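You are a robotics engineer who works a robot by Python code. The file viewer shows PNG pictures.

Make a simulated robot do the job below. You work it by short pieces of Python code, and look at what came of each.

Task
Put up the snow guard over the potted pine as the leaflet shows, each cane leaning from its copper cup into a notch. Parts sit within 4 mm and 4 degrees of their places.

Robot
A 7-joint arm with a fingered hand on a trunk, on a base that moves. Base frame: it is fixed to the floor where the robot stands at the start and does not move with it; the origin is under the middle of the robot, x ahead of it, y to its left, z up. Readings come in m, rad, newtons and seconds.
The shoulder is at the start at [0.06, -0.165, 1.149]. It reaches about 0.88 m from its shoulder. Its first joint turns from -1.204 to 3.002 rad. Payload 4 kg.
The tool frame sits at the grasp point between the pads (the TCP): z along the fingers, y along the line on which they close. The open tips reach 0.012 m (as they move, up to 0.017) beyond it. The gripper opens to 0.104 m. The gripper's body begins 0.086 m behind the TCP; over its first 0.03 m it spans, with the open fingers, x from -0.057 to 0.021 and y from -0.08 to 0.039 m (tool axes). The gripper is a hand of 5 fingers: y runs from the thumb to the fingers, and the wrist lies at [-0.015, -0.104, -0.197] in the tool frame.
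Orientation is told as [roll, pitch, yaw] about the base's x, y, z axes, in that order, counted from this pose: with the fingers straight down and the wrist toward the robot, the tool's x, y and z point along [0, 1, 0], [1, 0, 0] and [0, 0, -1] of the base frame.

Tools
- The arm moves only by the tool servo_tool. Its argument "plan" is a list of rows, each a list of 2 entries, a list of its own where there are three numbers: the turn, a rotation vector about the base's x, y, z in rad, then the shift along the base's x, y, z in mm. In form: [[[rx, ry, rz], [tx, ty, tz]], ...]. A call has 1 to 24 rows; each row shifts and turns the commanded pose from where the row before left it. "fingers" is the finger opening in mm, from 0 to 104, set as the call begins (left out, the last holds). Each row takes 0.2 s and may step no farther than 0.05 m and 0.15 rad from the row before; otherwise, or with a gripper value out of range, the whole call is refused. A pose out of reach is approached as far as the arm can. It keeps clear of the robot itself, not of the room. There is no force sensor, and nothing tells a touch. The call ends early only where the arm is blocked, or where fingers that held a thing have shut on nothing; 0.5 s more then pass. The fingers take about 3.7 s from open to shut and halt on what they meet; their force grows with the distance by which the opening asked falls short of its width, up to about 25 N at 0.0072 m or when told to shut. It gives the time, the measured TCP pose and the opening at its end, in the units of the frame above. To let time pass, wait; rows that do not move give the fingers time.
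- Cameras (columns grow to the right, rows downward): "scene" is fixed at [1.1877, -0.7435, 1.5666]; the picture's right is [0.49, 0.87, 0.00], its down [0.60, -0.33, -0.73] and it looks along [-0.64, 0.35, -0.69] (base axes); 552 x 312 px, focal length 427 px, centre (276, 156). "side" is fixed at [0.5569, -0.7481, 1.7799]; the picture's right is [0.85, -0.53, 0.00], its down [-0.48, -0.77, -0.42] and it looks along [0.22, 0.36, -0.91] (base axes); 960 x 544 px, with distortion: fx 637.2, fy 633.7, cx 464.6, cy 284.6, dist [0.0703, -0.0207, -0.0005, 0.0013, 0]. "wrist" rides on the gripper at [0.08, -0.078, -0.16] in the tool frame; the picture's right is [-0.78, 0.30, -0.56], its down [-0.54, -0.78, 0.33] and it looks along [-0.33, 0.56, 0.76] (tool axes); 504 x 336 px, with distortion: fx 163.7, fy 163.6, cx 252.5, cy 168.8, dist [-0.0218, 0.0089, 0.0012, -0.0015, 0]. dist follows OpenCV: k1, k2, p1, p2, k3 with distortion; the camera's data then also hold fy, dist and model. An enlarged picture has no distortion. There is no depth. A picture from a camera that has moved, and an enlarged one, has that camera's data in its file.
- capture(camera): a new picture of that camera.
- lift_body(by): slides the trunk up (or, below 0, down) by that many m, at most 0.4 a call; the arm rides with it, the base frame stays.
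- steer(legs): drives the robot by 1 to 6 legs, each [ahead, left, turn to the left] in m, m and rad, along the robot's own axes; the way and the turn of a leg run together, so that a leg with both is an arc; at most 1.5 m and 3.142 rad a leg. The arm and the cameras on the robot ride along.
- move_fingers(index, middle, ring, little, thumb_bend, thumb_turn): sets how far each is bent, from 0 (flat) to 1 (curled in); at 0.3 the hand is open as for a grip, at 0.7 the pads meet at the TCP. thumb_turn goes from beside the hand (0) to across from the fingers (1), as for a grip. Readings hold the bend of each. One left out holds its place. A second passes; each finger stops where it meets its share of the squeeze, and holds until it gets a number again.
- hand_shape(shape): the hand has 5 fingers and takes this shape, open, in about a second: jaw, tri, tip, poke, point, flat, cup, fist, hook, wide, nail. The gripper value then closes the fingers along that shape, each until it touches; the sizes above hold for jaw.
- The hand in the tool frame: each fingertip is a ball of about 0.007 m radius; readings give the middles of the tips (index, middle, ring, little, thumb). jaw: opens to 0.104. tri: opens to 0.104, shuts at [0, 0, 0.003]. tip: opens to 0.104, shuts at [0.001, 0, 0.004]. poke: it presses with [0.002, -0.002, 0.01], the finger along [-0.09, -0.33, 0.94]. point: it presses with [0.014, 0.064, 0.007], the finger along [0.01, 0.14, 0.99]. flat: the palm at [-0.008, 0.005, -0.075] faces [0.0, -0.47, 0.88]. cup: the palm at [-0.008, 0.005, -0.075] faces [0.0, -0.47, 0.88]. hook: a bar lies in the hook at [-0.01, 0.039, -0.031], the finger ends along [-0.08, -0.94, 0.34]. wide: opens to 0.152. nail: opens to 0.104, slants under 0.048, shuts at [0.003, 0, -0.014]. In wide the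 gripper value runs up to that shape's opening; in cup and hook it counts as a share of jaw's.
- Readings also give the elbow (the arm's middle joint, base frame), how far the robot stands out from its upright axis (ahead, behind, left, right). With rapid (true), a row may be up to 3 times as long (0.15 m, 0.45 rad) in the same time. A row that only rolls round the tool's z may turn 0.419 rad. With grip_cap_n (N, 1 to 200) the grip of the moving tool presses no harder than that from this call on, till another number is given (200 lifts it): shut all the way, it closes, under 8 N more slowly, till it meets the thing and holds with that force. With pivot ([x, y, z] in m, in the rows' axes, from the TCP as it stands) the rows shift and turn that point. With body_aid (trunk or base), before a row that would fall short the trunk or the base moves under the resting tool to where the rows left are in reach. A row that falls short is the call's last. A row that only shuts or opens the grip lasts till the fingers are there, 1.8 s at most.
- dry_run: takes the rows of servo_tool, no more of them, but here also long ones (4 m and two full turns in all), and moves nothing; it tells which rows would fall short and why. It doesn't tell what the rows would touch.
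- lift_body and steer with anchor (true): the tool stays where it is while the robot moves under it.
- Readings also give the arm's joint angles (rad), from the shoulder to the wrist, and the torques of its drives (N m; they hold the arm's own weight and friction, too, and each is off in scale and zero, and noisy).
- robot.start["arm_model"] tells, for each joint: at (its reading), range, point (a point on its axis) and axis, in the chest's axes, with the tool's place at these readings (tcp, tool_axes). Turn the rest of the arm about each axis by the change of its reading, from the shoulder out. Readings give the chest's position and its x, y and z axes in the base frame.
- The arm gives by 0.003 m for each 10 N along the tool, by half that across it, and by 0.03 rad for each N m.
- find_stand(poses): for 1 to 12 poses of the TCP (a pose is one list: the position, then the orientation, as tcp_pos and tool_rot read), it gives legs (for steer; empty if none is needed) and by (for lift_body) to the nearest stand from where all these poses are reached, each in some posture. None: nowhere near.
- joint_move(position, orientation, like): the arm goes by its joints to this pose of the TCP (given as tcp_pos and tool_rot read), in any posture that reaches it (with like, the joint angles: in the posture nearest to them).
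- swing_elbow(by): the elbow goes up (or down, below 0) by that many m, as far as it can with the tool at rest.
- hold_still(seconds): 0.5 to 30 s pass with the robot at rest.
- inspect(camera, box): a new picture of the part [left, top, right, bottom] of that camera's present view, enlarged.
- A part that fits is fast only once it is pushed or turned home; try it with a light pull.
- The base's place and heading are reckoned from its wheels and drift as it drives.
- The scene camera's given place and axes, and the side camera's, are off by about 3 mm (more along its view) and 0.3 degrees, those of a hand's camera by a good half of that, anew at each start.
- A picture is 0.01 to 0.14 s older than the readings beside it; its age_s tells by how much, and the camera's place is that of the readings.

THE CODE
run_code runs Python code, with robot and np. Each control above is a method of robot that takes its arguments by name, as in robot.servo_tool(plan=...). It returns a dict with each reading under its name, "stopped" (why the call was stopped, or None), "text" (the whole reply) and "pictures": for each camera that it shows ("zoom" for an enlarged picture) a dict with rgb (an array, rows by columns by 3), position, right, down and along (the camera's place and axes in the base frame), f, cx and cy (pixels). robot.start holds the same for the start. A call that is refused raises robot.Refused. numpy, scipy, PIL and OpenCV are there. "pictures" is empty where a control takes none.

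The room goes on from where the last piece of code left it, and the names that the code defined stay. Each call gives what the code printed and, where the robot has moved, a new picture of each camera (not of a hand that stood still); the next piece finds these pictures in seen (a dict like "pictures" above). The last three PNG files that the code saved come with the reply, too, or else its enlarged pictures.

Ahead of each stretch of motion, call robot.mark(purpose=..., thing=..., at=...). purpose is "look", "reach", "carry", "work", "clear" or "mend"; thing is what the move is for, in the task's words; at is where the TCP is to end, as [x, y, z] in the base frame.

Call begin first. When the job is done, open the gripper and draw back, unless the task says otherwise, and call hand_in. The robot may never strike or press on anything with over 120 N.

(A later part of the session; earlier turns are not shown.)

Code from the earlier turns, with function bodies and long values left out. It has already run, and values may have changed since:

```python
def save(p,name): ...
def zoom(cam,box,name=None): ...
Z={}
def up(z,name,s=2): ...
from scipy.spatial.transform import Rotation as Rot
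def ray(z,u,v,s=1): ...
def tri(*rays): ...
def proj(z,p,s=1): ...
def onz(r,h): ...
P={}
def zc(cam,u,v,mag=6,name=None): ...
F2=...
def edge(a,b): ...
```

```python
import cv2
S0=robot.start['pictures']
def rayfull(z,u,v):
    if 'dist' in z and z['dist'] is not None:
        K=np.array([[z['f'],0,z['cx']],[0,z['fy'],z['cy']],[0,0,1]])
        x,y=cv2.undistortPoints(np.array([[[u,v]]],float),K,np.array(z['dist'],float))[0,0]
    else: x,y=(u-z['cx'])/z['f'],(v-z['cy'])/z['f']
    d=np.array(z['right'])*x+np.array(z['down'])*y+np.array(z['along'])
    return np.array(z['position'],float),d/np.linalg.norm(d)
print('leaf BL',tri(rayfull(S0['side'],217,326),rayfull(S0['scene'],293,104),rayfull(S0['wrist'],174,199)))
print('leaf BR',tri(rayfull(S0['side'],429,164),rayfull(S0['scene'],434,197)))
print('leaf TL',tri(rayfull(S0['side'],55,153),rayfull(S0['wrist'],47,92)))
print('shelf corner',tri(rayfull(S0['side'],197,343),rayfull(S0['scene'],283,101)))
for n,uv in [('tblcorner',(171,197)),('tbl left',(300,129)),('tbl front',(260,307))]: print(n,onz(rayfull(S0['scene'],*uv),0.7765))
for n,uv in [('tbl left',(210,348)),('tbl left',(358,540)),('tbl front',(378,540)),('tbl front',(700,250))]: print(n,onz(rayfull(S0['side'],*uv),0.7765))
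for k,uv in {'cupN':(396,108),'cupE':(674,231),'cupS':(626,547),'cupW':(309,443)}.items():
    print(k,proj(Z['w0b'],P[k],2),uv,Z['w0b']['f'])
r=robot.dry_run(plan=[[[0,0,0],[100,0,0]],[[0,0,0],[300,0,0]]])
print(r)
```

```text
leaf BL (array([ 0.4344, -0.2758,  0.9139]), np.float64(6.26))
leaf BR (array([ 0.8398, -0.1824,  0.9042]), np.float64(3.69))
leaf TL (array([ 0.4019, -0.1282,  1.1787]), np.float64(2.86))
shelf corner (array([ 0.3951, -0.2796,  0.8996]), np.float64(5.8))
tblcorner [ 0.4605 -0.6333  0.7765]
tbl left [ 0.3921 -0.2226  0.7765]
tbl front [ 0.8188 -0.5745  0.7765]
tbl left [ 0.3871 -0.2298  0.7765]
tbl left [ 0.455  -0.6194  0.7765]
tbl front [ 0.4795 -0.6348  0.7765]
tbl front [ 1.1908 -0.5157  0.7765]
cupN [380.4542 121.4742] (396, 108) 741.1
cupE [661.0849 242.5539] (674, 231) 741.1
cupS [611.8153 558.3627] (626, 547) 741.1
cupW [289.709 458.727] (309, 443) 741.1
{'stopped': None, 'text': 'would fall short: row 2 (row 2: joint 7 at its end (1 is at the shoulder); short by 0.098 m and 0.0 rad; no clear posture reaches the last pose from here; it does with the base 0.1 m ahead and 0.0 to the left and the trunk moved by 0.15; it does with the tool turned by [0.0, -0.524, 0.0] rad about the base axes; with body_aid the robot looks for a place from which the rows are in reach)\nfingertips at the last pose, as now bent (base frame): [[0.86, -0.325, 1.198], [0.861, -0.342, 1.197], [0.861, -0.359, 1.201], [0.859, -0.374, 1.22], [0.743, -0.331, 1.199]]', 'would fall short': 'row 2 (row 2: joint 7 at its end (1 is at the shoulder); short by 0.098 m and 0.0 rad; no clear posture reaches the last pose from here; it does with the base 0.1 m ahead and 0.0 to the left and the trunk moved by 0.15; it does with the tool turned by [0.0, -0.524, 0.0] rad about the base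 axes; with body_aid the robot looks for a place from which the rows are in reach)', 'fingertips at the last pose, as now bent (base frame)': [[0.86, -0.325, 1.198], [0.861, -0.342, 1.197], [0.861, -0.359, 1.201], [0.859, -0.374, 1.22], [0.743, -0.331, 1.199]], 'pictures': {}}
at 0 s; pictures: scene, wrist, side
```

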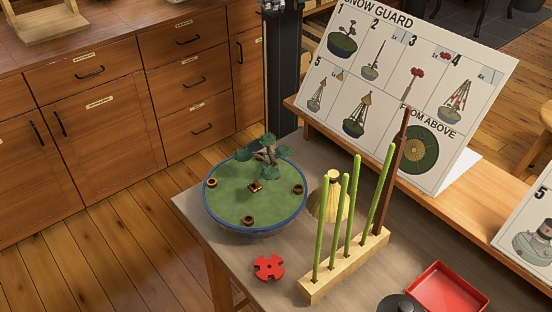

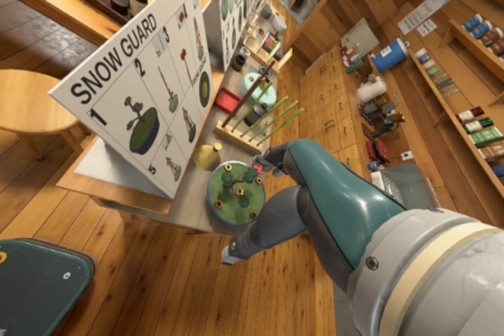

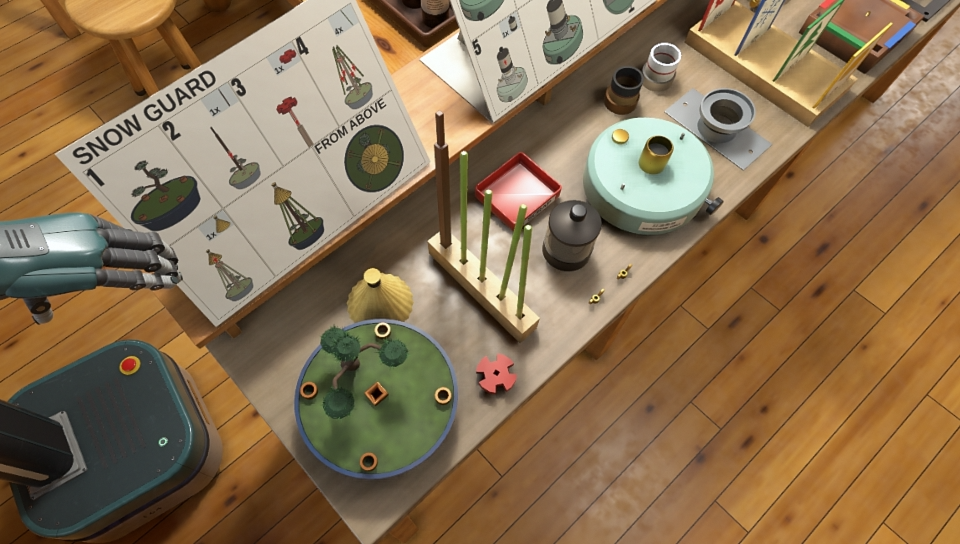

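```python
Z['s_hand']=zc('side',100,265,4,'a.png')
Z['w_hand']=zc('wrist',255,205,2.5,'b.png')
Z['s_hand2']=zc('side',140,258,8,'c.png')
```

```text
at 0 s; pictures: a.png, b.png, c.png
```

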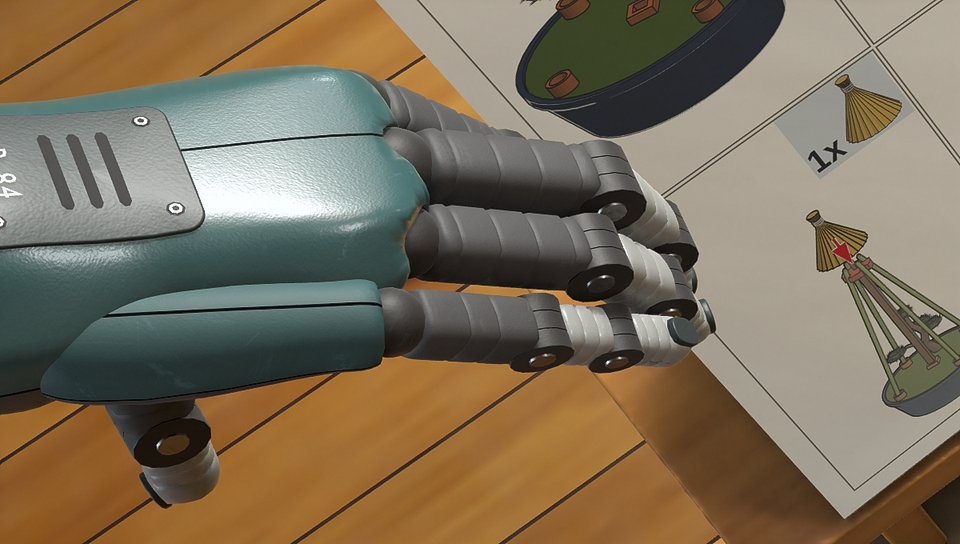

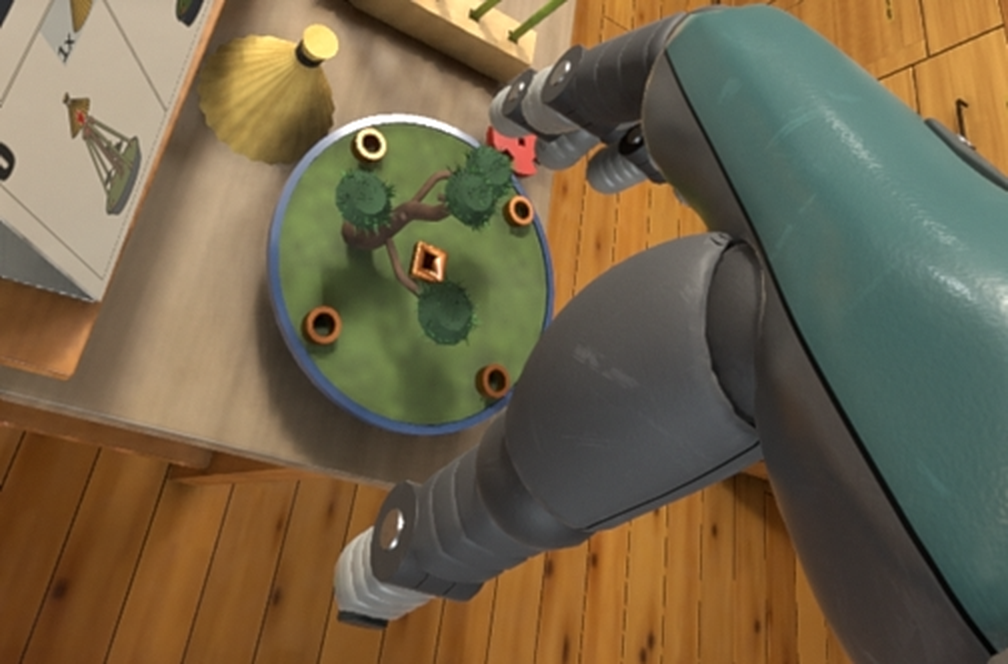

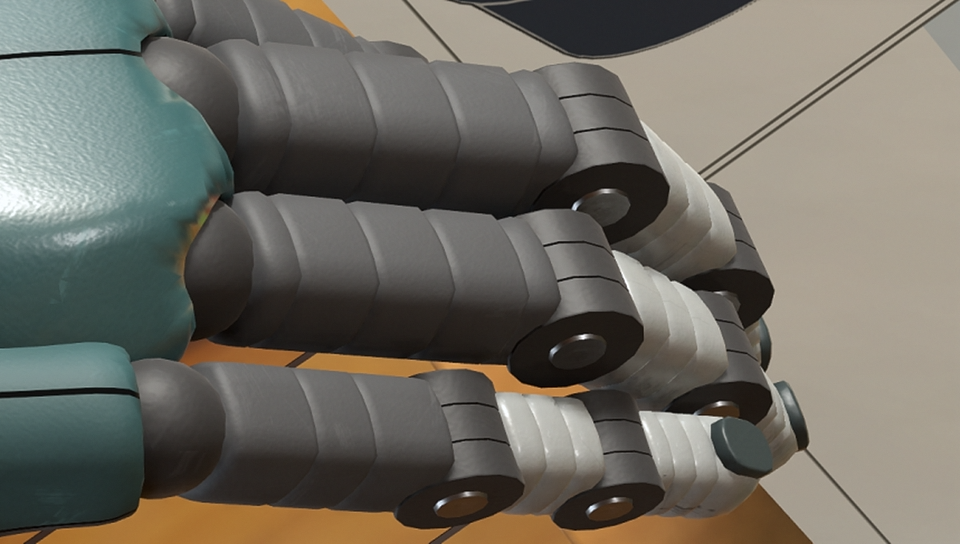

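```python
AM=robot.start['arm_model']
q0=np.array(AM['at']);LIM=np.array(AM['range']);PT=np.array(AM['point']);AX=np.array(AM['axis']);AX/=np.linalg.norm(AX,axis=1)[:,None]
T0=np.array(AM['tcp']);R0=Rot.from_matrix(np.array(AM['tool_axes']).T).as_matrix()
RD=np.array([[0,1,0],[1,0,0],[0,0,-1.]]).T
def rv(v):
    return cv2.Rodrigues(np.asarray(v,float))[0]
def lg(R): return Rot.from_matrix(R).as_rotvec()
def Rz(a): return rv([0,0,np.radians(a)])
def rpy2R(r): return Rot.from_euler('xyz',r).as_matrix()@RD
def R2rpy(R): return Rot.from_matrix(R@RD.T).as_euler('xyz')
def fk(q):
    R=np.eye(3);t=np.zeros(3);ps=[];ax=[]
    for i in range(7):
        ps.append(R@PT[i]+t);ax.append(R@AX[i])
        Ri=rv(AX[i]*(q[i]-q0[i])); t=t+R@(PT[i]-Ri@PT[i]); R=R@Ri
    return R@T0+t,R@R0,np.array(ps),np.array(ax)
def ik(p,R,q,it=60):
    q=q.copy()
    for _ in range(it):
        pp,RR,ps,ax=fk(q)
        e=np.r_[p-pp,0.3*lg(R@RR.T)]
        if np.linalg.norm(e)<1e-4: return q,True
        J=np.vstack([np.cross(ax,pp-ps).T,0.3*ax.T])
        dq=J.T@np.linalg.solve(J@J.T+1e-4*np.eye(6),e)
        dq*=min(1,0.3/np.abs(dq).max())
        q=np.clip(q+dq,LIM[:,0],LIM[:,1])
    return q,False
def side(psi,th=0):
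    a,b=np.radians([psi,th])
    z=np.array([np.cos(a)*np.cos(b),np.sin(a)*np.cos(b),-np.sin(b)]);y=np.array([np.sin(a),-np.cos(a),0])
    return np.array([np.cross(y,z),y,z]).T
def topd(g): return Rz(g)@RD
LB=np.array([0.4344,-0.2758,0.910]);LU=np.array([0.8398,-0.1824,0.906])-LB;LV=np.array([0.4019,-0.1282,1.1787])-LB
def dleaf(p):
    a=np.clip((p-LB)@LU/(LU@LU),0,1);b=np.clip((p-LB)@LV/(LV@LV),0,1)
    return np.linalg.norm(p-LB-a*LU-b*LV)
def track(wps,base,q,verbose=True):
    # base = x,y,heading deg,chest z
    Rb=Rz(base[2]);tb=np.array([base[0],base[1]-0.005,base[3]])
    p,R,_,_=fk(q);p=Rb@p+tb;R=Rb@R
    for n,p1,R1 in wps:
        p1=np.array(p1);w=lg(R1@R.T);N=int(max(np.linalg.norm(p1-p)/0.03,np.linalg.norm(w)/0.1))+1
        okk=True;ml=9;mm=9
        for i in range(1,N+1):
            q,ok=ik(Rb.T@(p+(p1-p)*i/N-tb),Rb.T@rv(w*i/N)@R,q);okk&=ok
            ps=fk(q)[2]@Rb.T+tb
            ml=min(ml,min(dleaf(ps[3]+(ps[5]-ps[3])*s) for s in np.linspace(0,1,8)))
            mm=min(mm,np.minimum(q-LIM[:,0],LIM[:,1]-q).min())
        if verbose: print(n,okk,q.round(2),'elb',ps[3].round(2),'wr',ps[5].round(2),'leaf %.3f marg %.2f'%(ml,mm))
        p,R=p1,R1
    return q
W1=[('pre',[0.74,-0.30,1.09],side(9.5,15)),('pick',[0.808,-0.287,1.06],side(9.5,15)),('lift',[0.808,-0.287,1.15],side(9.5,15)),('via',[0.74,-0.31,1.16],side(9.5,15)),('via',[0.68,-0.5,1.16],side(9.5,15)),('sock',[0.58,-0.462,1.13],side(9.5,15)),('home',[0.58,-0.462,1.08],side(9.5,15)),('up',[0.56,-0.47,1.25],side(30,50)),('ov',[0.72,-0.6,1.1],topd(24.8)),('col',[0.759,-0.521,0.79],topd(24.8)),('ov',[0.68,-0.58,1.15],topd(20)),('peg',[0.58,-0.462,1.19],topd(9.5))]
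for b in [(0,0,0,1.149),(0.12,-0.1,0,1.149),(0.12,-0.2,0,1.149),(0.12,-0.2,0,1.25)]:
    print(b);track(W1,b,q0)
```

```text
(0, 0, 0, 1.149)
pre True [-1.11  2.35  0.82  1.65 -2.79  1.12  0.2 ] elb [ 0.29 -0.4   1.25] wr [ 0.53 -0.23  1.13] leaf 0.086 marg 0.04
pick False [-1.15  2.57  0.68  1.33 -2.7   0.95  0.34] elb [ 0.33 -0.34  1.26] wr [ 0.6  -0.23  1.11] leaf 0.078 marg 0.00
lift False [-1.05  2.56  0.75  1.33 -2.55  0.94  0.11] elb [ 0.32 -0.34  1.28] wr [ 0.6  -0.22  1.19] leaf 0.089 marg 0.00
via True [-0.89  2.38  0.7   1.64 -2.62  1.04  0.13] elb [ 0.27 -0.39  1.3 ] wr [ 0.53 -0.24  1.2 ] leaf 0.121 marg 0.06
via True [-0.67  1.96  0.53  1.59 -2.73  0.7  -0.13] elb [ 0.16 -0.48  1.25] wr [ 0.47 -0.43  1.2 ] leaf 0.150 marg 0.13
sock True [-0.4   1.53  0.48  2.02 -2.82  0.97 -0.42] elb [ 0.07 -0.51  1.14] wr [ 0.37 -0.39  1.17] leaf 0.229 marg 0.04
home False [-0.33  1.5   0.27  2.02 -2.86  0.94 -0.28] elb [ 0.07 -0.51  1.13] wr [ 0.37 -0.39  1.12] leaf 0.206 marg 0.00
up True [-0.24  1.87  0.69  1.56 -1.71  1.19 -1.66] elb [ 0.1  -0.49  1.26] wr [ 0.39 -0.45  1.39] leaf 0.230 marg 0.08
ov False [-1.06  2.39  2.2   0.03 -1.78  1.58 -3.  ] elb [ 0.28 -0.39  1.29] wr [ 0.48 -0.61  1.4 ] leaf 0.282 marg 0.00
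col False [-1.15  2.32  2.03  0.19 -1.13  1.57 -3.  ] elb [ 0.28 -0.4   1.26] wr [ 0.49 -0.61  1.38] leaf 0.299 marg 0.00
ov False [-1.15  2.24  2.08  0.41 -1.62  1.52 -3.  ] elb [ 0.26 -0.42  1.25] wr [ 0.48 -0.6   1.41] leaf 0.274 marg 0.00
peg False [-1.15  2.02  1.73  1.09 -1.53  1.49 -3.  ] elb [ 0.21 -0.46  1.22] wr [ 0.48 -0.49  1.39] leaf 0.280 marg 0.00
(0.12, -0.1, 0, 1.149)
pre True [-0.98  2.43  0.77  2.13 -2.7   1.55  0.39] elb [ 0.41 -0.48  1.29] wr [ 0.53 -0.23  1.13] leaf 0.086 marg 0.14
pick True [-1.11  2.56  0.79  1.86 -2.71  1.44  0.4 ] elb [ 0.45 -0.44  1.27] wr [ 0.6  -0.22  1.1 ] leaf 0.074 marg 0.01
lift True [-0.94  2.52  0.85  1.87 -2.56  1.4   0.23] elb [ 0.42 -0.45  1.31] wr [ 0.6  -0.22  1.19] leaf 0.088 marg 0.02
via True [-0.82  2.37  0.82  2.13 -2.57  1.49  0.23] elb [ 0.37 -0.49  1.31] wr [ 0.53 -0.24  1.2 ] leaf 0.121 marg 0.09
via True [-0.44  1.61  0.58  2.19 -2.76  1.17 -0.35] elb [ 0.2  -0.6   1.17] wr [ 0.47 -0.43  1.2 ] leaf 0.150 marg 0.10
sock False [-0.46  1.22  0.69  2.51 -2.84  1.39 -0.58] elb [ 0.15 -0.59  1.05] wr [ 0.38 -0.4   1.17] leaf 0.236 marg 0.00
home False [-0.52  1.13  0.55  2.51 -2.86  1.31 -0.54] elb [ 0.13 -0.58  1.03] wr [ 0.38 -0.4   1.11] leaf 0.212 marg 0.00
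up False [-0.33  1.63  1.17  2.08 -1.8   1.67 -1.42] elb [ 0.2  -0.6   1.18] wr [ 0.39 -0.45  1.39] leaf 0.236 marg 0.00
ov False [-1.15  2.12  1.7   0.66 -1.26  1.48 -3.  ] elb [ 0.35 -0.55  1.23] wr [ 0.61 -0.68  1.37] leaf 0.394 marg 0.00
col False [-1.15  1.99  1.27  0.99 -0.64  0.97 -3.  ] elb [ 0.32 -0.57  1.21] wr [ 0.63 -0.64  1.26] leaf 0.403 marg 0.00
ov False [-1.15  1.95  1.69  1.06 -1.38  1.47 -3.  ] elb [ 0.31 -0.57  1.21] wr [ 0.58 -0.64  1.37] leaf 0.413 marg 0.00
peg False [-1.1   1.75  1.8   1.78 -1.49  1.6  -2.88] elb [ 0.25 -0.6   1.19] wr [ 0.48 -0.49  1.39] leaf 0.420 marg 0.00
(0.12, -0.2, 0, 1.149)
pre False [-1.15  2.57  1.06  2.05 -2.63  1.79  0.34] elb [ 0.45 -0.54  1.26] wr [ 0.54 -0.25  1.14] leaf 0.109 marg 0.00
pick False [-1.15  2.57  1.    1.81 -2.65  1.64  0.37] elb [ 0.45 -0.54  1.26] wr [ 0.61 -0.28  1.14] leaf 0.126 marg 0.00
lift False [-1.15  2.57  1.2   1.79 -2.6   1.66  0.12] elb [ 0.45 -0.53  1.26] wr [ 0.61 -0.26  1.21] leaf 0.157 marg 0.00
via False [-1.14  2.55  1.23  2.05 -2.58  1.79  0.14] elb [ 0.45 -0.54  1.27] wr [ 0.53 -0.24  1.2 ] leaf 0.129 marg 0.00
via True [-0.98  1.86  1.09  2.31 -2.75  1.48 -0.13] elb [ 0.28 -0.69  1.21] wr [ 0.47 -0.43  1.2 ] leaf 0.150 marg 0.03
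sock False [-1.    1.78  1.06  2.51 -2.81  1.76 -0.04] elb [ 0.26 -0.69  1.19] wr [ 0.42 -0.42  1.17] leaf 0.247 marg 0.00
home False [-0.55  2.17  0.25  2.51 -2.86  1.69  0.52] elb [ 0.3  -0.64  1.31] wr [ 0.42 -0.41  1.12] leaf 0.220 marg 0.00
up False [ 0.38  2.34  0.17  2.22 -1.43  1.05 -1.07] elb [ 0.11 -0.61  1.38] wr [ 0.39 -0.45  1.39] leaf 0.253 marg 0.00
ov False [-1.15  2.    1.51  1.22 -1.28  1.26 -3.  ] elb [ 0.32 -0.67  1.21] wr [ 0.62 -0.66  1.33] leaf 0.394 marg 0.00
col False [-1.15  2.04  1.1   1.38 -0.99  0.54 -3.  ] elb [ 0.34 -0.66  1.21] wr [ 0.65 -0.61  1.2 ] leaf 0.461 marg 0.00
ov False [-1.15  1.93  1.63  1.42 -1.41  1.38 -3.  ] elb [ 0.3  -0.68  1.21] wr [ 0.58 -0.63  1.35] leaf 0.439 marg 0.00
peg False [-1.03  1.89  1.72  1.95 -1.5   1.57 -2.58] elb [ 0.28 -0.68  1.22] wr [ 0.48 -0.49  1.39] leaf 0.428 marg 0.00
(0.12, -0.2, 0, 1.25)
pre False [-1.15  2.57  0.84  2.02 -2.7   1.78  0.63] elb [ 0.45 -0.54  1.36] wr [ 0.55 -0.29  1.18] leaf 0.150 marg 0.00
pick False [-1.15  2.57  0.81  1.8  -2.71  1.65  0.63] elb [ 0.45 -0.54  1.36] wr [ 0.61 -0.32  1.19] leaf 0.180 marg 0.00
lift False [-1.15  2.57  0.97  1.81 -2.66  1.64  0.4 ] elb [ 0.45 -0.54  1.36] wr [ 0.61 -0.29  1.24] leaf 0.205 marg 0.00
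via False [-1.15  2.57  0.97  2.05 -2.66  1.76  0.43] elb [ 0.45 -0.54  1.36] wr [ 0.54 -0.26  1.22] leaf 0.161 marg 0.00
via False [-0.64  2.43  0.14  2.31 -2.86  1.37  0.74] elb [ 0.35 -0.59  1.45] wr [ 0.47 -0.43  1.2 ] leaf 0.154 marg 0.00
sock False [-0.75  2.57  0.07  2.51 -2.86  1.73  1.03] elb [ 0.39 -0.55  1.45] wr [ 0.4  -0.4   1.16] leaf 0.233 marg 0.00
home False [-1.    2.57  0.1   2.51 -2.86  1.84  1.13] elb [ 0.43 -0.55  1.39] wr [ 0.38 -0.4   1.11] leaf 0.209 marg 0.00
up False [ 0.29  2.57 -0.12  2.44 -1.79  0.64 -0.66] elb [ 0.12 -0.55  1.53] wr [ 0.39 -0.45  1.39] leaf 0.234 marg 0.00
ov False [-0.68  2.51 -0.15  1.35 -2.84 -0.64 -1.25] elb [ 0.37 -0.57  1.45] wr [ 0.63 -0.66  1.3 ] leaf 0.394 marg 0.00
col False [-1.15  2.57  0.12  1.19 -1.87 -0.37 -2.17] elb [ 0.45 -0.55  1.35] wr [ 0.69 -0.6   1.14] leaf 0.430 marg 0.00
ov False [-0.44  2.57 -0.26  1.57 -2.86 -0.57 -1.13] elb [ 0.32 -0.55  1.5 ] wr [ 0.58 -0.64  1.34] leaf 0.406 marg 0.00
peg False [-0.07  2.57 -0.26  2.12 -2.86 -0.32 -0.69] elb [ 0.22 -0.55  1.53] wr [ 0.48 -0.53  1.35] leaf 0.443 marg 0.00
at 0 s; pictures: none, as the robot has not moved
```

```python
pz,Rzero,psz,axz=fk(np.zeros(7))
print(psz,axz,pz,Rzero)
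SH=psz[1];L1=np.linalg.norm(psz[3]-SH);L2=np.linalg.norm(psz[5]-psz[3]);WT=R0.T@(PT[5]-T0);print(L1,L2,WT)
```

```text
[[ 0.0589 -0.0907  0.0003]
 [ 0.0589 -0.1607  0.0006]
 [ 0.059  -0.161  -0.1014]
 [ 0.0793 -0.1619 -0.3394]
 [ 0.0593 -0.1623 -0.4418]
 [ 0.0595 -0.1631 -0.6595]
 [ 0.0596 -0.1633 -0.7145]] [[ 0.     -1.      0.0037]
 [-1.      0.     -0.0009]
 [ 0.0009 -0.0037 -1.    ]
 [-0.     -1.      0.0037]
 [ 0.0009 -0.0037 -1.    ]
 [-0.     -1.      0.0036]
 [ 0.0008 -0.0037 -1.    ]] [ 0.0245 -0.1489 -0.88  ] [[ 0.0001  0.7992 -0.6011]
 [ 1.     -0.0023 -0.0029]
 [-0.0037 -0.6011 -0.7992]]
0.34061798777257024 0.32067049911285944 [-0.015  -0.1044 -0.1973]
at 0 s; pictures: none, as the robot has not moved
```

```python
def Ax(i,a): return rv(np.array([[0,-1,0],[-1,0,0],[0,0,-1],[0,-1,0],[0,0,-1],[0,-1,0],[0,0,-1]][i],float)*a)
U0=np.array([0.02,0,-0.34]);F0=np.array([-0.02,0,-0.32])
def wrap(a): return (a+np.pi)%(2*np.pi)-np.pi
def aik(p,R,phi,flip):
    w=p+R@WT-SH;d=np.linalg.norm(w)
    if d>L1+L2-1e-4: return None
    q4=np.arccos(np.clip((d*d-L1*L1-L2*L2)/(2*L1*L2),-1,1))+np.arctan(0.02/0.34)+np.arctan(0.02/0.32)
    n=w/d;dn=np.array([0,0,-1.]);dn=dn-n*(dn@n);dn/=np.linalg.norm(dn);rt=np.cross(dn,n)
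    a=(L1*L1+d*d-L2*L2)/(2*d);h=np.sqrt(max(L1*L1-a*a,1e-9))
    e=n*a+h*(dn*np.cos(phi)+rt*np.sin(phi))
    def fr(a,b):
        a=a/np.linalg.norm(a);c=np.cross(a,b);c/=np.linalg.norm(c);return np.array([a,c,np.cross(a,c)]).T
    Rs=fr(e,w-e)@fr(U0,Ax(3,q4)@F0).T
    u=Rs@[0,0,-1.]
    best=None
    for br in (0,1):
        q2=np.arcsin(np.clip(-u[1],-1,1));q1=np.arctan2(u[0],-u[2])
        if br: q2=np.pi-q2;q1=wrap(q1+np.pi)
        M=(Ax(0,q1)@Ax(1,q2)).T@Rs;q3=-np.arctan2(M[1,0],M[0,0])
        Wm=(Rs@Ax(3,q4)).T@R@Rzero.T
        a5,a6,a7=Rot.from_matrix(Wm).as_euler('ZYZ')
        q5,q6,q7=-a5,-a6,-a7
        if not flip: q5,q6,q7=wrap(q5+np.pi),-q6,wrap(q7+np.pi)
        q=np.array([q1,q2,q3,q4,q5,q6,q7]);m=np.minimum(q-LIM[:,0],LIM[:,1]-q)
        if best is None or m[:3].min()>best[3]: best=(q,m.min(),e+SH,m[:3].min())
    return best[:3]
def scan(wps,base):
    Rb=Rz(base[2]);tb=np.array([base[0],base[1]-0.005,base[3]])
    print('base',base,' phi:',list(range(-15,136,15)))
    for n,p,R in wps:
        s='%-6s'%n
        for flip in (0,1):
            s+=' | '
            for ph in range(-15,136,15):
                r=aik(Rb.T@(np.array(p)-tb),Rb.T@R,np.radians(ph),flip)
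                s+=' .' if r is None else (' x' if r[1]<0 else ' %d'%min(9,int(r[1]*10)))
        r=aik(Rb.T@(np.array(p)-tb),Rb.T@R,np.radians(60),1)
        print(s,None if r is None else (r[0].round(1),(Rb@r[2]+tb).round(2)))
W1b=[('start',[0.4024,-0.3318,1.2],topd(0))]+W1+[('col2',[0.759,-0.521,0.79],topd(-65.2)),('peg2',[0.58,-0.462,1.19],topd(-80.5))]
for b in [(0,0,0,1.149),(0.12,-0.1,0,1.149),(0.12,-0.1,0,1.35),(0.05,-0.2,20,1.25)]: scan(W1b,b)
```

```text
ay([ 1. ,  0.8, -0.8,  1.7, -0. , -1.2,  2.5]), array([ 0.28, -0.39,  1.02]))
pick   |  3 2 1 0 x x x x x 0 0 |  3 4 6 7 6 4 2 0 x 0 0 (array([ 1.1,  0.6, -0.9,  1.3, -0.1, -1.1,  2.6]), array([ 0.32, -0.35,  1.03]))
lift   |  2 1 0 x x x x 0 1 2 0 |  3 4 6 7 7 5 3 1 0 x 0 (array([ 1.3,  0.6, -0.9,  1.3,  0. , -1.2,  2.5]), array([ 0.33, -0.35,  1.08]))
via    |  1 0 x x x x x 0 1 2 0 |  3 5 7 7 7 5 3 1 x x 0 (array([ 1.1,  0.8, -0.8,  1.6,  0.1, -1.3,  2.4]), array([ 0.29, -0.4 ,  1.06]))
via    |  x x x x 0 0 1 1 1 0 0 |  6 8 9 9 9 7 5 3 0 x 2 (array([ 0.8,  1.1, -0.4,  1.6,  0.4, -0.9,  2.2]), array([ 0.18, -0.47,  1.06]))
sock   |  x x x x 0 0 0 0 x x x |  4 4 4 4 4 4 4 1 x 0 3 (array([ 0.1,  1.2,  0.2,  2. ,  0.3, -1.1,  2.3]), array([ 0.1 , -0.48,  1.02]))
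home   |  x x x x x x x x x x x |  4 4 4 4 4 4 3 1 x 1 4 (array([ 0. ,  1.1,  0.2,  2. ,  0.2, -1. ,  2.3]), array([ 0.08, -0.47,  1.  ]))
up     |  x 0 1 2 3 5 6 6 4 2 1 |  x 0 1 2 3 5 6 6 4 2 1 (array([ 1.8,  1.3, -1.1,  1.6,  1.2, -1.5,  1.4]), array([ 0.15, -0.49,  1.18]))
ov     |  . . . . . . . . . . . |  . . . . . . . . . . . None
col    |  . . . . . . . . . . . |  . . . . . . . . . . . None
ov     |  . . . . . . . . . . . |  . . . . . . . . . . . None
peg    |  x x 0 1 0 0 0 0 1 2 1 |  x x 0 1 3 4 5 4 4 2 1 (array([ 1.8,  1.1, -1.2,  1.1,  1.5, -1.6, -0.2]), array([ 0.22, -0.46,  1.2 ]))
col2   |  . . . . . . . . . . . |  . . . . . . . . . . . None
peg2   |  0 x x x x x x 1 2 1 0 |  0 x x x x x x 1 2 1 0 (array([ 1.7,  0.8, -1. ,  1.1,  0.6, -2.1,  1.2]), array([ 0.29, -0.41,  1.2 ]))
base (0.12, -0.1, 0, 1.149)  phi: [-15, 0, 15, 30, 45, 60, 75, 90, 105, 120, 135]
start  |  x x x x x 1 1 1 1 0 x |  x x x x x 1 1 1 1 0 x (array([-0.4,  1.7,  1.5,  2.4,  2. , -1.8,  1. ]), array([ 0.21, -0.6 ,  1.22]))
pre    |  1 3 2 1 0 x x x 0 1 x |  1 3 3 3 3 3 1 x x 2 x (array([ 0.9,  0.7, -0.8,  2.1, -0.1, -1.7,  2.6]), array([ 0.39, -0.49,  1.  ]))
pick   |  1 3 2 1 0 x x x x 1 0 |  1 3 5 5 5 3 1 x x 1 0 (array([ 0.9,  0.6, -0.9,  1.9, -0.2, -1.6,  2.6]), array([ 0.41, -0.46,  1.  ]))
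lift   |  1 3 2 0 x x x x 1 2 0 |  1 3 5 4 3 3 2 0 x 0 0 (array([ 1.1,  0.6, -0.9,  1.9, -0. , -1.6,  2.5]), array([ 0.44, -0.46,  1.04]))
via    |  1 2 1 0 x x x 0 1 2 0 |  1 3 3 3 2 2 2 0 x 0 0 (array([ 1.1,  0.8, -0.8,  2.1,  0. , -1.8,  2.5]), array([ 0.41, -0.49,  1.04]))
via    |  x x x x x 0 0 0 0 0 0 |  3 3 3 3 3 3 3 1 x 0 2 (array([ 0.3,  1.2,  0.1,  2.2,  0.3, -1.3,  2.4]), array([ 0.24, -0.58,  1.04]))
sock   |  x x x x x x x x x x x |  x x x x x x x x x x x (array([-0.2,  1.1,  0.5,  2.6,  0.3, -1.4,  2.4]), array([ 0.16, -0.57,  1.01]))
home   |  x x x x x x x x x x x |  x x x x x x x x x x x (array([-0.4,  1. ,  0.5,  2.5,  0.1, -1.3,  2.4]), array([ 0.13, -0.56,  0.98]))
up     |  x x x x 0 3 4 4 3 1 x |  x x x x 0 3 4 4 3 1 x (array([ 2.4,  1.5, -1.5,  2.1,  1.3, -1.7,  1.7]), array([ 0.2 , -0.6 ,  1.18]))
ov     |  0 1 1 2 3 5 5 5 2 3 2 |  0 1 1 2 3 5 6 6 2 2 x (array([ 1.6,  1.1, -1. ,  0.9,  1.6, -1.5, -0.6]), array([ 0.36, -0.56,  1.17]))
col    |  0 2 4 6 5 5 5 5 6 4 0 |  5 5 6 7 8 9 9 9 7 3 x (array([ 0.8,  0.9, -0.6,  1. ,  1.4, -1. , -0.7]), array([ 0.36, -0.52,  1.  ]))
ov     |  x x 0 1 2 2 2 3 4 3 2 |  x x 0 1 3 4 5 4 4 2 x (array([ 1.7,  1.2, -1.1,  1.1,  1.6, -1.6, -0.4]), array([ 0.32, -0.57,  1.18]))
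peg    |  x x x x 1 1 1 0 x x 0 |  x x x x 1 3 5 6 4 2 0 (array([ 1.7,  1.4, -1. ,  1.8,  1.6, -1.7,  0.3]), array([ 0.26, -0.59,  1.17]))
col2   |  3 1 x x x 0 2 4 6 3 0 |  4 5 5 4 5 5 6 6 7 3 0 (array([ 0.8,  0.7, -0.7,  1.2,  0.4, -1.5,  1.4]), array([ 0.38, -0.48,  0.99]))
peg2   |  x x x x x x x x 0 2 0 |  x x x x x x x x 0 2 0 (array([ 1.6,  1. , -0.9,  1.8,  0.9, -2.5,  1.6]), array([ 0.38, -0.54,  1.17]))
base (0.12, -0.1, 0, 1.35)  phi: [-15, 0, 15, 30, 45, 60, 75, 90, 105, 120, 135]
start  |  x x x x x x x x x x x |  x x x x x x x x x x x (array([-0.3,  1.2,  0.8,  2.8,  1.3, -1.7,  0.9]), array([ 0.16, -0.59,  1.24]))
pre    |  1 3 5 4 3 2 1 x x x x |  1 3 5 4 2 1 x 0 2 2 x (array([ 0.5,  0.7, -0.9,  1.9, -0.5, -1.4,  2.9]), array([ 0.32, -0.47,  1.12]))
pick   |  1 3 5 4 3 2 1 x x x x |  1 3 5 3 2 0 x 0 2 3 0 (array([ 0.7,  0.6, -1. ,  1.6, -0.5, -1.3,  3. ]), array([ 0.37, -0.44,  1.12]))
lift   |  1 3 4 3 2 1 x x x x 0 |  1 3 5 5 3 2 0 x 1 3 0 (array([ 0.8,  0.6, -1. ,  1.8, -0.4, -1.4,  2.8]), array([ 0.38, -0.45,  1.15]))
via    |  1 3 3 3 2 1 x x x x x |  1 3 4 4 4 2 0 x 1 2 x (array([ 0.6,  0.8, -0.9,  2. , -0.4, -1.5,  2.8]), array([ 0.33, -0.49,  1.14]))
via    |  x x x x x x x x x x x |  2 4 4 4 4 4 1 x 0 1 2 (array([-0.1,  0.9,  0. ,  2.1, -0.2, -1. ,  2.6]), array([ 0.17, -0.53,  1.14]))
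sock   |  x x x x 0 1 1 1 1 1 1 |  0 1 1 1 1 1 1 x 0 1 1 (array([-0.5,  0.8,  0.2,  2.3, -0.4, -1. ,  2.6]), array([ 0.07, -0.5 ,  1.13]))
home   |  0 x x 0 2 2 2 2 2 2 x |  0 2 2 2 2 2 0 x 1 2 x (array([-0.5,  0.7,  0.1,  2.2, -0.6, -0.9,  2.7]), array([ 0.07, -0.49,  1.12]))
up     |  x x 0 1 1 1 1 1 1 1 1 |  x x 0 1 1 1 1 1 1 1 1 (array([-0.4,  1.1,  0.8,  2.4,  0.9, -1.5,  1.7]), array([ 0.15, -0.58,  1.23]))
ov     |  0 3 4 5 6 6 6 6 6 1 0 |  2 3 4 5 6 7 8 8 6 1 x (array([ 0.9,  1. , -0.5,  1. ,  1.5, -1.2, -0.7]), array([ 0.33, -0.56,  1.25]))
col    |  . . . . . . . . . . . |  . . . . . . . . . . . None
ov     |  0 1 2 3 3 3 3 3 1 4 4 |  0 1 2 3 5 7 8 9 1 4 0 (array([ 0.7,  1.2, -0.3,  1.3,  1.4, -1.3, -0.5]), array([ 0.28, -0.58,  1.26]))
peg    |  x x x x x 0 1 1 1 1 x |  x x x 1 3 4 4 4 4 4 3 (array([ 0.1,  1.2,  0.3,  2. ,  1.3, -1.4,  0.2]), array([ 0.21, -0.58,  1.24]))
col2   |  2 2 1 x x x 1 2 2 2 2 |  2 2 2 2 2 2 2 2 2 2 2 (array([ 0.9,  0.4, -0.8,  0.3,  0.2, -0.8,  1.4]), array([ 0.43, -0.38,  1.15]))
peg2   |  x x x x x x x 0 2 3 1 |  x x x x x x x 0 2 3 1 (array([ 0.8,  1. , -0.5,  2. ,  0.6, -2.3,  1.7]), array([ 0.33, -0.55,  1.24]))
base (0.05, -0.2, 20, 1.25)  phi: [-15, 0, 15, 30, 45, 60, 75, 90, 105, 120, 135]
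start  |  x x x x x x x x x x x |  x x x x x x x x x x x (array([ 1.2,  1.4, -0.2,  2.6,  1.7, -2.1,  1.4]), array([ 0.34, -0.62,  1.24]))
pre    |  2 4 4 3 2 0 x x x 0 0 |  2 4 5 5 4 2 0 x 1 1 0 (array([ 0.6,  0.8, -0.7,  1.9, -0.4, -1.7,  2.8]), array([ 0.38, -0.51,  1.06]))
pick   |  2 4 5 3 2 0 x x x 0 0 |  2 4 6 5 3 1 x x 1 2 0 (array([ 0.7,  0.7, -0.8,  1.6, -0.4, -1.5,  2.8]), array([ 0.41, -0.47,  1.06]))
lift   |  2 4 4 2 1 x x x x 1 0 |  2 4 6 5 4 3 1 x 0 1 0 (array([ 0.9,  0.8, -0.8,  1.7, -0.3, -1.6,  2.7]), array([ 0.43, -0.48,  1.1 ]))
via    |  2 4 3 2 1 x x x x 1 1 |  2 4 4 4 3 2 1 x 0 1 1 (array([ 0.7,  0.9, -0.7,  2. , -0.3, -1.8,  2.6]), array([ 0.4 , -0.51,  1.09]))
via    |  x x x x x x x x x x x |  2 2 2 2 2 2 2 x x 2 2 (array([-0.2,  1. ,  0.4,  2.2, -0.1, -1.4,  2.5]), array([ 0.24, -0.62,  1.08]))
sock   |  x x x x x x x x x x x |  x x x x x x x x x x x (array([-0.5,  0.9,  0.4,  2.5, -0.3, -1.5,  2.6]), array([ 0.17, -0.61,  1.05]))
home   |  x 0 0 0 0 0 0 0 x x x |  0 0 0 0 0 0 0 x 0 0 0 (array([-0.6,  0.8,  0.3,  2.5, -0.4, -1.4,  2.6]), array([ 0.14, -0.6 ,  1.04]))
up     |  x x x x 0 1 1 1 1 1 x |  x x x x 0 1 1 1 1 1 x (array([ 2.5,  1.8, -1.7,  2.4,  1. , -1.8,  1.9]), array([ 0.24, -0.66,  1.2 ]))
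ov     |  0 1 2 3 3 3 3 3 4 5 4 |  0 1 2 3 5 6 8 4 6 3 0 (array([ 0.6,  1.3, -0.1,  1.2,  1.5, -1.4, -0.5]), array([ 0.33, -0.63,  1.19]))
col    |  0 2 4 6 6 5 5 5 6 7 3 |  7 7 7 7 7 7 7 7 7 3 x (array([ 0.5,  0.9, -0.3,  0.8,  1.3, -0.8, -0.7]), array([ 0.36, -0.54,  1.06]))
ov     |  x x 1 1 1 0 0 0 1 3 3 |  x x 1 2 4 5 7 8 6 4 1 (array([ 0.2,  1.4,  0.4,  1.4,  1.4, -1.4, -0.2]), array([ 0.3 , -0.64,  1.2 ]))
peg    |  x x x x 1 3 3 3 3 2 0 |  x x x x 1 3 4 4 4 2 1 (array([-0.3,  1.4,  0.9,  2. ,  1.3, -1.6,  0.5]), array([ 0.27, -0.65,  1.2 ]))
col2   |  4 2 0 x x x 1 3 5 5 2 |  6 7 7 6 6 7 7 8 8 5 2 (array([ 0.6,  0.8, -0.6,  0.9,  0.3, -1.3,  1.5]), array([ 0.39, -0.49,  1.06]))
peg2   |  x x x x x x x x 0 2 1 |  x x x x x x x x 0 2 1 (array([ 1.1,  1.2, -0.6,  1.9,  0.8, -2.6,  1.8]), array([ 0.4 , -0.58,  1.2 ]))
at 0 s; pictures: none, as the robot has not moved
```

```python
C=np.array([0.5794,-0.4618,0.])
AZ={'N':55.5,'E':-34.5,'S':-124.5,'W':145.5}
def rad(k): a=np.radians(AZ[k]); return np.array([np.cos(a),np.sin(a),0])
def canepose(k,psi,h=0.2,th=0,lean=15.3):
    r=rad(k);Rl=rv(np.cross([0,0,1.],-r)*np.radians(lean))
    return C+r*0.1005+[0,0,0.832]+Rl@[0,0,h],Rl@side(psi,th)
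W2=[('pk4',[0.833,-0.459,0.99],side(95,0)),('pk1',[0.82,-0.323,0.99],side(95,0)),('lift',[0.82,-0.323,1.1],side(95,0)),
('N',*canepose('N',155)),('N2',*canepose('N',175)),('E',*canepose('E',120)),('E2',*canepose('E',145)),('S',*canepose('S',85)),('S2',*canepose('S',55)),('W',*canepose('W',35)),('W2',*canepose('W',10)),
('cap',[0.6635,-0.304,0.865],topd(9.5)),('cap2',[0.6635,-0.304,0.865],topd(145)),('capon',[0.58,-0.462,1.28],topd(30))]
for b in [(0.2,-0.7,45,1.149),(0.35,-0.9,70,1.149),(0.35,-0.9,70,1.3),(0.5,-1.0,90,1.149)]: scan(W2,b)
```

```text
-15, 0, 15, 30, 45, 60, 75, 90, 105, 120, 135]
pk4    |  3 5 7 7 7 3 4 7 7 0 0 |  3 5 7 7 7 7 1 6 7 0 0 (array([ 0.1,  0.9, -0.2,  1.8,  0.6, -0.1,  1.9]), array([ 0.58, -0.93,  0.94]))
pk1    |  3 4 4 3 x x 3 4 5 2 x |  3 4 6 8 8 2 0 3 6 2 x (array([ 0.6,  0.8, -0.7,  1.6, -0.3, -0.3,  2.8]), array([ 0.63, -0.83,  0.95]))
lift   |  2 3 3 2 1 x x 0 1 1 1 |  3 5 7 7 7 5 1 0 4 1 1 (array([ 0.8,  0.9, -0.7,  1.7,  0.2, -0.5,  2.4]), array([ 0.66, -0.83,  1.  ]))
N      |  1 1 1 0 x 0 2 5 6 1 0 |  2 4 6 7 5 2 x x 2 1 0 (array([ 0.4,  0.9, -0.4,  1.7,  2.6, -0.9, -0.1]), array([ 0.61, -0.88,  0.95]))
N2     |  x 1 0 x x x 1 3 5 2 x |  x 1 3 4 5 2 0 x x 1 x (array([ 0.7,  0.8, -0.7,  1.5,  2.6, -1.3, -0.1]), array([ 0.65, -0.82,  0.98]))
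E      |  1 1 1 1 1 1 1 0 1 1 1 |  1 1 1 1 1 1 1 1 1 1 1 (array([-0.3,  0.9,  0.2,  2.3,  1.4, -0.5,  1. ]), array([ 0.52, -1.  ,  0.95]))
E2     |  0 2 4 4 4 3 1 x 2 4 4 |  0 2 4 4 4 4 4 1 x 2 4 (array([ 0.1,  1. ,  0. ,  2. ,  2.1, -0.9,  0.5]), array([ 0.58, -0.96,  0.97]))
S      |  x x x x x x x x x x x |  x x x x x x x x x x x (array([ 0.1,  1. , -0.6,  2.8, -0.3, -1.4,  2.6]), array([ 0.57, -0.95,  0.95]))
S2     |  x x x x x x x x x x x |  x x x x x x x x x x x (array([ 0.8,  0.5, -1.5,  2.7, -0.7, -2.5,  2.6]), array([ 0.63, -0.73,  0.95]))
W      |  0 1 x x x x x x x x x |  0 1 x x x x x x x x x (array([ 1. ,  0.2, -1.5,  2.2, -0.7, -2.7,  3. ]), array([ 0.59, -0.61,  0.96]))
W2     |  x x x x x x x x x x x |  x x x x x x x x x x x (array([ 1. ,  0.1, -1.4,  1.9, -0.7, -3. ,  2.9]), array([ 0.56, -0.57,  0.98]))
cap    |  0 1 0 x x 1 2 4 5 4 1 |  0 1 1 1 1 1 2 4 5 4 1 (array([ 1.1,  0.3, -1.1,  1.6,  0.4, -1.8,  1.5]), array([ 0.63, -0.64,  1.  ]))
cap2   |  x 0 1 2 3 5 6 7 6 4 1 |  x 0 1 2 3 5 6 7 4 1 x (array([ 1.2,  0.4, -1. ,  1. ,  1.7, -1.5, -1.2]), array([ 0.65, -0.65,  1.03]))
capon  |  x x x x x x x 0 2 2 0 |  x x x x x x x 0 2 2 0 (array([ 1.8,  0.5, -0.7,  1.8,  1.3, -2.4,  1.3]), array([ 0.66, -0.67,  1.24]))
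base (0.35, -0.9, 70, 1.149)  phi: [-15, 0, 15, 30, 45, 60, 75, 90, 105, 120, 135]
pk4    |  2 0 x x 0 2 2 3 3 0 0 |  2 4 4 4 4 1 x 1 3 0 0 (array([-0. ,  0.9, -0.2,  2.1, -0.5, -0.7,  2.9]), array([ 0.77, -0.98,  0.93]))
pk1    |  x x 0 1 2 2 2 1 1 0 x |  2 4 6 5 2 0 x 1 3 2 x (array([ 0.6,  0.8, -0.7,  1.7, -0.5, -0.8,  3. ]), array([ 0.79, -0.84,  0.95]))
lift   |  x x x x x x x x x x x |  2 4 6 6 5 2 0 x 2 1 1 (array([ 0.8,  0.8, -0.7,  1.8, -0.2, -0.9,  2.7]), array([ 0.81, -0.83,  0.99]))
N      |  1 2 2 2 1 x 5 5 5 1 0 |  2 4 5 5 5 5 x 5 5 1 0 (array([ 0.3,  0.9, -0.4,  1.9,  2.4, -0.3, -0. ]), array([ 0.79, -0.91,  0.95]))
N2     |  1 1 1 0 x x 1 4 6 2 0 |  3 5 7 8 7 4 0 x 2 2 0 (array([ 0.6,  0.9, -0.6,  1.7,  2.4, -0.8, -0.1]), array([ 0.8 , -0.86,  0.97]))
E      |  0 0 0 x x x x 0 0 0 0 |  0 0 0 0 0 0 0 0 x 0 0 (array([ 0. ,  0.9, -0.3,  2.5, -0.1, -0.9,  2.3]), array([ 0.79, -0.97,  0.95]))
E2     |  2 2 2 2 2 2 2 x 1 2 2 |  2 2 2 2 2 2 2 2 1 2 2 (array([ 0. ,  1. , -0.1,  2.3,  1.1, -0.6,  1.4]), array([ 0.79, -0.98,  0.96]))
S      |  0 0 0 0 x x x x x x 0 |  0 0 0 0 x x x x x x 0 (array([ 0.9,  0.5, -1.4,  2.5, -0.5, -2.3,  2.8]), array([ 0.73, -0.72,  0.96]))
S2     |  0 1 x x x x x x x x x |  0 1 x x x x x x x x x (array([ 1. ,  0.2, -1.4,  2.1, -0.7, -2.7,  2.6]), array([ 0.66, -0.65,  0.97]))
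W      |  x x x x x x x x x x x |  x x x x x x x x x x x (array([ 1.1, -0. , -1.3,  1.6, -0.5, -2.7, -3.1]), array([ 0.6 , -0.61,  0.99]))
W2     |  x x x x x x x x x x x |  x x x x x x x x x x x (array([ 1.2, -0.2, -1.3,  1.2, -0.1, -2.9, -2.7]), array([ 0.56, -0.59,  1.03]))
cap    |  0 1 1 x x 1 2 3 4 4 1 |  0 1 1 1 1 1 2 3 4 4 1 (array([ 1.2,  0.2, -1.1,  1.1,  0.4, -1.8,  1.7]), array([ 0.68, -0.63,  1.02]))
cap2   |  1 2 3 4 5 7 8 8 7 4 1 |  2 2 3 4 5 7 8 7 5 2 x (array([ 1.2,  0.4, -1. ,  0.9,  1.6, -1.3, -1. ]), array([ 0.74, -0.67,  1.04]))
capon  |  x x x x x x x x x 1 2 |  x x x x x x x x x 1 2 (array([ 1.8,  0.2, -0.8,  1.5,  0.8, -2.6,  1.4]), array([ 0.69, -0.62,  1.24]))
base (0.35, -0.9, 70, 1.3)  phi: [-15, 0, 15, 30, 45, 60, 75, 90, 105, 120, 135]
pk4    |  0 3 x 7 8 8 8 7 6 5 1 |  2 3 5 0 0 1 3 4 5 5 1 (array([-0.1,  0.7, -0.3,  1.7, -1.2, -0.6, -2.8]), array([ 0.73, -0.98,  1.04]))
pk1    |  1 4 6 7 8 7 6 5 4 2 1 |  2 4 0 x 0 1 3 4 6 4 1 (array([ 0.5,  0.6, -0.8,  1.3, -1.1, -0.7, -2.8]), array([ 0.75, -0.84,  1.05]))
lift   |  x x 1 2 3 3 3 2 2 1 0 |  2 4 6 4 1 x 0 2 4 3 0 (array([ 0.5,  0.7, -0.7,  1.6, -0.6, -0.7,  3.1]), array([ 0.78, -0.85,  1.09]))
N      |  0 x 0 1 3 6 9 9 8 4 0 |  2 4 6 7 4 0 x 4 7 4 0 (array([ 0.2,  0.7, -0.6,  1.6,  2.9, -0.5, -0.8]), array([ 0.75, -0.91,  1.05]))
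N2     |  0 x 0 0 1 3 5 7 8 4 1 |  3 5 6 8 5 3 x x 1 4 1 (array([ 0.5,  0.7, -0.6,  1.4,  2.6, -0.9, -0.5]), array([ 0.77, -0.85,  1.07]))
E      |  1 3 1 x 2 3 3 3 3 1 x |  1 3 3 3 3 2 x x 1 1 x (array([-0.2,  0.8, -0.5,  2.2, -0.8, -0.6,  2.7]), array([ 0.74, -1.01,  1.07]))
E2     |  1 2 3 4 4 4 4 4 4 2 x |  1 3 4 4 4 4 4 3 4 2 x (array([-0.2,  0.8, -0.2,  2. ,  1.3, -0.3,  0.8]), array([ 0.75, -1.01,  1.07]))
S      |  2 2 2 2 1 x x x x x x |  2 2 2 1 0 x x x x x x (array([ 0.7,  0.6, -1.6,  2.2, -0.6, -2. , -3.1]), array([ 0.74, -0.78,  1.07]))
S2     |  2 1 x x x x x x x x x |  2 1 x x x x x x x x x (array([ 0.8,  0.2, -1.6,  1.9, -0.4, -2.6, -3. ]), array([ 0.66, -0.7 ,  1.07]))
W      |  x x x x x x x x x x x |  x x x x x x x x x x x (array([ 0.9, -0. , -1.5,  1.3, -0.2, -2.5, -2.5]), array([ 0.58, -0.65,  1.09]))
W2     |  x x x x x x x x x x x |  x x x x x x x x x x x (array([ 1. , -0.2, -1.4,  0.9,  0.2, -2.6, -2.3]), array([ 0.53, -0.61,  1.12]))
cap    |  1 2 1 x x 0 2 4 5 3 1 |  1 2 3 4 4 4 5 5 5 3 1 (array([ 1. ,  0.1, -1.2,  0.9,  0.3, -1.5,  1.8]), array([ 0.64, -0.64,  1.12]))
cap2   |  1 3 5 5 5 5 5 5 5 4 2 |  3 4 5 5 5 5 5 5 4 1 x (array([ 1.1,  0.3, -1. ,  0.5,  1.6, -1.1, -1.3]), array([ 0.69, -0.65,  1.15]))
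capon  |  x x x x x x x x 1 3 3 |  x x x x x x x x 1 3 3 (array([ 1.5,  0.3, -0.9,  1.9,  0.8, -2.5,  1.6]), array([ 0.73, -0.63,  1.28]))
base (0.5, -1.0, 90, 1.149)  phi: [-15, 0, 15, 30, 45, 60, 75, 90, 105, 120, 135]
pk4    |  x 1 2 3 3 3 3 2 1 0 x |  1 3 3 3 2 0 x 0 2 0 0 (array([-0. ,  0.9, -0.3,  2.2, -0.6, -1.2,  3. ]), array([ 0.92, -0.93,  0.93]))
pk1    |  2 4 4 4 3 2 2 0 x x x |  2 4 5 3 1 x x 1 3 2 x (array([ 0.5,  0.8, -0.7,  1.7, -0.6, -1.1,  3. ]), array([ 0.89, -0.8 ,  0.95]))
lift   |  2 2 2 1 1 0 x x x x x |  2 4 6 6 4 2 x x 1 1 1 (array([ 0.7,  0.9, -0.7,  1.9, -0.3, -1.3,  2.8]), array([ 0.91, -0.78,  0.99]))
N      |  2 3 5 5 5 x 5 5 5 1 0 |  2 4 5 5 5 5 0 4 5 1 0 (array([ 0.3,  0.9, -0.5,  2. , -0.1, -0.1,  2.4]), array([ 0.92, -0.86,  0.94]))
N2     |  1 2 2 2 1 x 2 7 6 1 0 |  3 5 7 7 7 6 0 2 6 1 0 (array([ 0.5,  0.9, -0.5,  1.8,  2.2, -0.4,  0.1]), array([ 0.92, -0.83,  0.96]))
E      |  x 0 0 0 0 0 0 x x x x |  0 0 0 0 0 0 0 x x 0 0 (array([ 0.5,  0.9, -0.8,  2.5, -0.4, -1.4,  2.5]), array([ 0.91, -0.83,  0.95]))
E2     |  1 1 1 1 1 x x x x 1 1 |  1 1 1 1 1 1 1 1 x 1 1 (array([ 0.2,  1. , -0.3,  2.4,  0.3, -0.8,  2.2]), array([ 0.94, -0.9 ,  0.96]))
S      |  0 1 0 x x x x x x x 0 |  0 1 0 x x x x x x x 0 (array([ 1. ,  0.3, -1.3,  2.1, -0.5, -2.5,  2.9]), array([ 0.74, -0.67,  0.97]))
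S2     |  x x x x x x x x x x x |  x x x x x x x x x x x (array([ 1.1,  0.1, -1.3,  1.7, -0.6, -2.8,  2.8]), array([ 0.66, -0.65,  0.99]))
W      |  x x x x x x x x x x x |  x x x x x x x x x x x (array([ 1.2, -0.2, -1.2,  1. , -0.3, -2.6, -2.8]), array([ 0.59, -0.63,  1.03]))
W2     |  . . . . . . . . . . . |  . . . . . . . . . . . None
cap    |  1 2 1 x x 1 2 3 3 4 1 |  1 2 1 1 1 1 2 3 3 4 1 (array([ 1.2,  0.2, -1.1,  0.8,  0.4, -1.8,  1.8]), array([ 0.7 , -0.62,  1.05]))
cap2   |  0 2 4 5 6 6 6 6 7 4 1 |  3 4 4 5 6 8 8 8 6 3 x (array([ 1.2,  0.5, -0.9,  0.9,  1.5, -1.2, -0.8]), array([ 0.82, -0.67,  1.04]))
capon  |  x x x x x x x x x 0 1 |  x x x x x x x x x 0 1 (array([ 1.8,  0.2, -0.9,  1.3,  0.6, -2.6,  1.4]), array([ 0.7 , -0.62,  1.25]))
at 0 s; pictures: none, as the robot has not moved
```

```python
def canetop(k,yaw,lean=14,h=0.303):
    r=rad(k);Rl=rv(np.cross([0,0,1.],-r)*np.radians(lean))
    return C+r*0.1005+[0,0,0.834]+Rl@[0,0,h],Rl@topd(yaw)
W3=[('ppick',[0.808,-0.287,1.11],topd(9.5)),('plift',[0.808,-0.287,1.20],topd(9.5)),('sock',[0.579,-0.462,1.17],topd(9.5)),
('col',[0.759,-0.521,0.79],topd(24.8)),('peg',[0.579,-0.462,1.12],topd(9.5)),
('c3',[0.843,-0.429,1.085],topd(0)),('c1l',[0.823,-0.32,1.17],topd(0)),
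('N0',*canetop('N',-34.5,0)),('N',*canetop('N',-34.5)),('S0',*canetop('S',-34.5,0)),('S',*canetop('S',-34.5)),
('E0',*canetop('E',55.5,0)),('E',*canetop('E',55.5)),('W0',*canetop('W',55.5,0)),('W',*canetop('W',55.5)),
('cap',[0.6635,-0.304,0.865],topd(0)),('capon',[0.579,-0.462,1.28],topd(0))]
def marg(wps,base,flip,phs=(45,60,75,90,105)):
    Rb=Rz(base[2]);tb=np.array([base[0],base[1]-0.005,base[3]]);out=[]
    for n,p,R in wps:
        m=-1
        for ph in phs:
            r=aik(Rb.T@(np.array(p)-tb),Rb.T@R,np.radians(ph),flip)
            if r is not None: m=max(m,min(r[1],r[0][3]-0.3))
        out.append(m)
    return np.array(out)
res={0:[],1:[]}
for hd in (0,25,50):
  for sx in np.arange(0.11,0.36,0.04):
    for sy in np.arange(-0.85,-0.24,0.075):
      for cz in (1.15,1.25,1.33):
        b=np.array([sx,sy,0])-Rz(hd)@[0.059,-0.161,0]+[0,0.005,0]
        base=(round(b[0],3),round(b[1],3),hd,cz)
        for f in (0,1):
            m=marg(W3,base,f);res[f].append((m.min(),base,m))
print([w[0] for w in W3])
for f in (0,1):
    for r in sorted(res[f],key=lambda r:-r[0])[:6]: print(f,round(r[0],2),np.array(r[1]),r[2].round(2))
```

```text
['ppick', 'plift', 'sock', 'col', 'peg', 'c3', 'c1l', 'N0', 'N', 'S0', 'S', 'E0', 'E', 'W0', 'W', 'cap', 'capon']
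0 0.28 [ 0.131 -0.159  0.     1.15 ] [0.45 0.33 0.31 0.39 0.33 0.28 0.47 0.41 0.35 0.35 0.34 0.5  0.54 0.41 0.55 0.47 0.37]
0 0.28 [ 0.068 -0.199 25.     1.15 ] [0.44 0.33 0.31 0.39 0.33 0.28 0.46 0.41 0.35 0.35 0.34 0.61 0.52 0.28 0.44 0.47 0.37]
0 0.24 [ 0.108 -0.199 25.     1.15 ] [0.54 0.44 0.32 0.35 0.34 0.39 0.57 0.39 0.24 0.26 0.28 0.63 0.43 0.29 0.4  0.33 0.34]
0 0.24 [ 0.171 -0.159  0.     1.15 ] [0.56 0.44 0.32 0.35 0.34 0.39 0.58 0.39 0.24 0.26 0.28 0.58 0.52 0.31 0.55 0.33 0.37]
0 0.23 [ 0.091 -0.159  0.     1.25 ] [0.44 0.34 0.33 0.37 0.38 0.23 0.49 0.53 0.35 0.32 0.4  0.73 0.65 0.39 0.53 0.35 0.46]
0 0.23 [ 0.028 -0.199 25.     1.25 ] [0.44 0.34 0.33 0.37 0.38 0.23 0.46 0.53 0.36 0.32 0.41 0.73 0.57 0.39 0.64 0.36 0.46]
1 0.42 [ 0.131 -0.084  0.     1.15 ] [0.81 0.69 0.66 0.65 0.6  0.71 0.7  0.45 0.46 0.51 0.48 0.48 0.67 0.54 0.42 0.5  0.49]
1 0.39 [ 0.068 -0.124 25.     1.15 ] [0.64 0.54 0.56 0.65 0.55 0.71 0.56 0.5  0.46 0.39 0.39 0.48 0.61 0.47 0.42 0.5  0.41]
1 0.37 [ 0.091 -0.084  0.     1.15 ] [0.8  0.59 0.67 0.37 0.71 0.4  0.58 0.39 0.57 0.6  0.49 0.44 0.7  0.54 0.45 0.64 0.48]
1 0.36 [ 0.028 -0.124 25.     1.15 ] [0.7  0.58 0.58 0.36 0.64 0.39 0.57 0.53 0.57 0.39 0.46 0.44 0.63 0.54 0.45 0.64 0.41]
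1 0.35 [ 0.171 -0.084  0.     1.15 ] [0.79 0.67 0.59 0.86 0.5  0.85 0.68 0.44 0.35 0.43 0.37 0.51 0.64 0.47 0.39 0.36 0.47]
1 0.35 [ 0.028 -0.199 25.     1.15 ] [0.79 0.61 0.56 0.67 0.57 0.57 0.62 0.44 0.47 0.46 0.35 0.58 0.67 0.52 0.48 0.62 0.45]
at 0 s; pictures: none, as the robot has not moved
```

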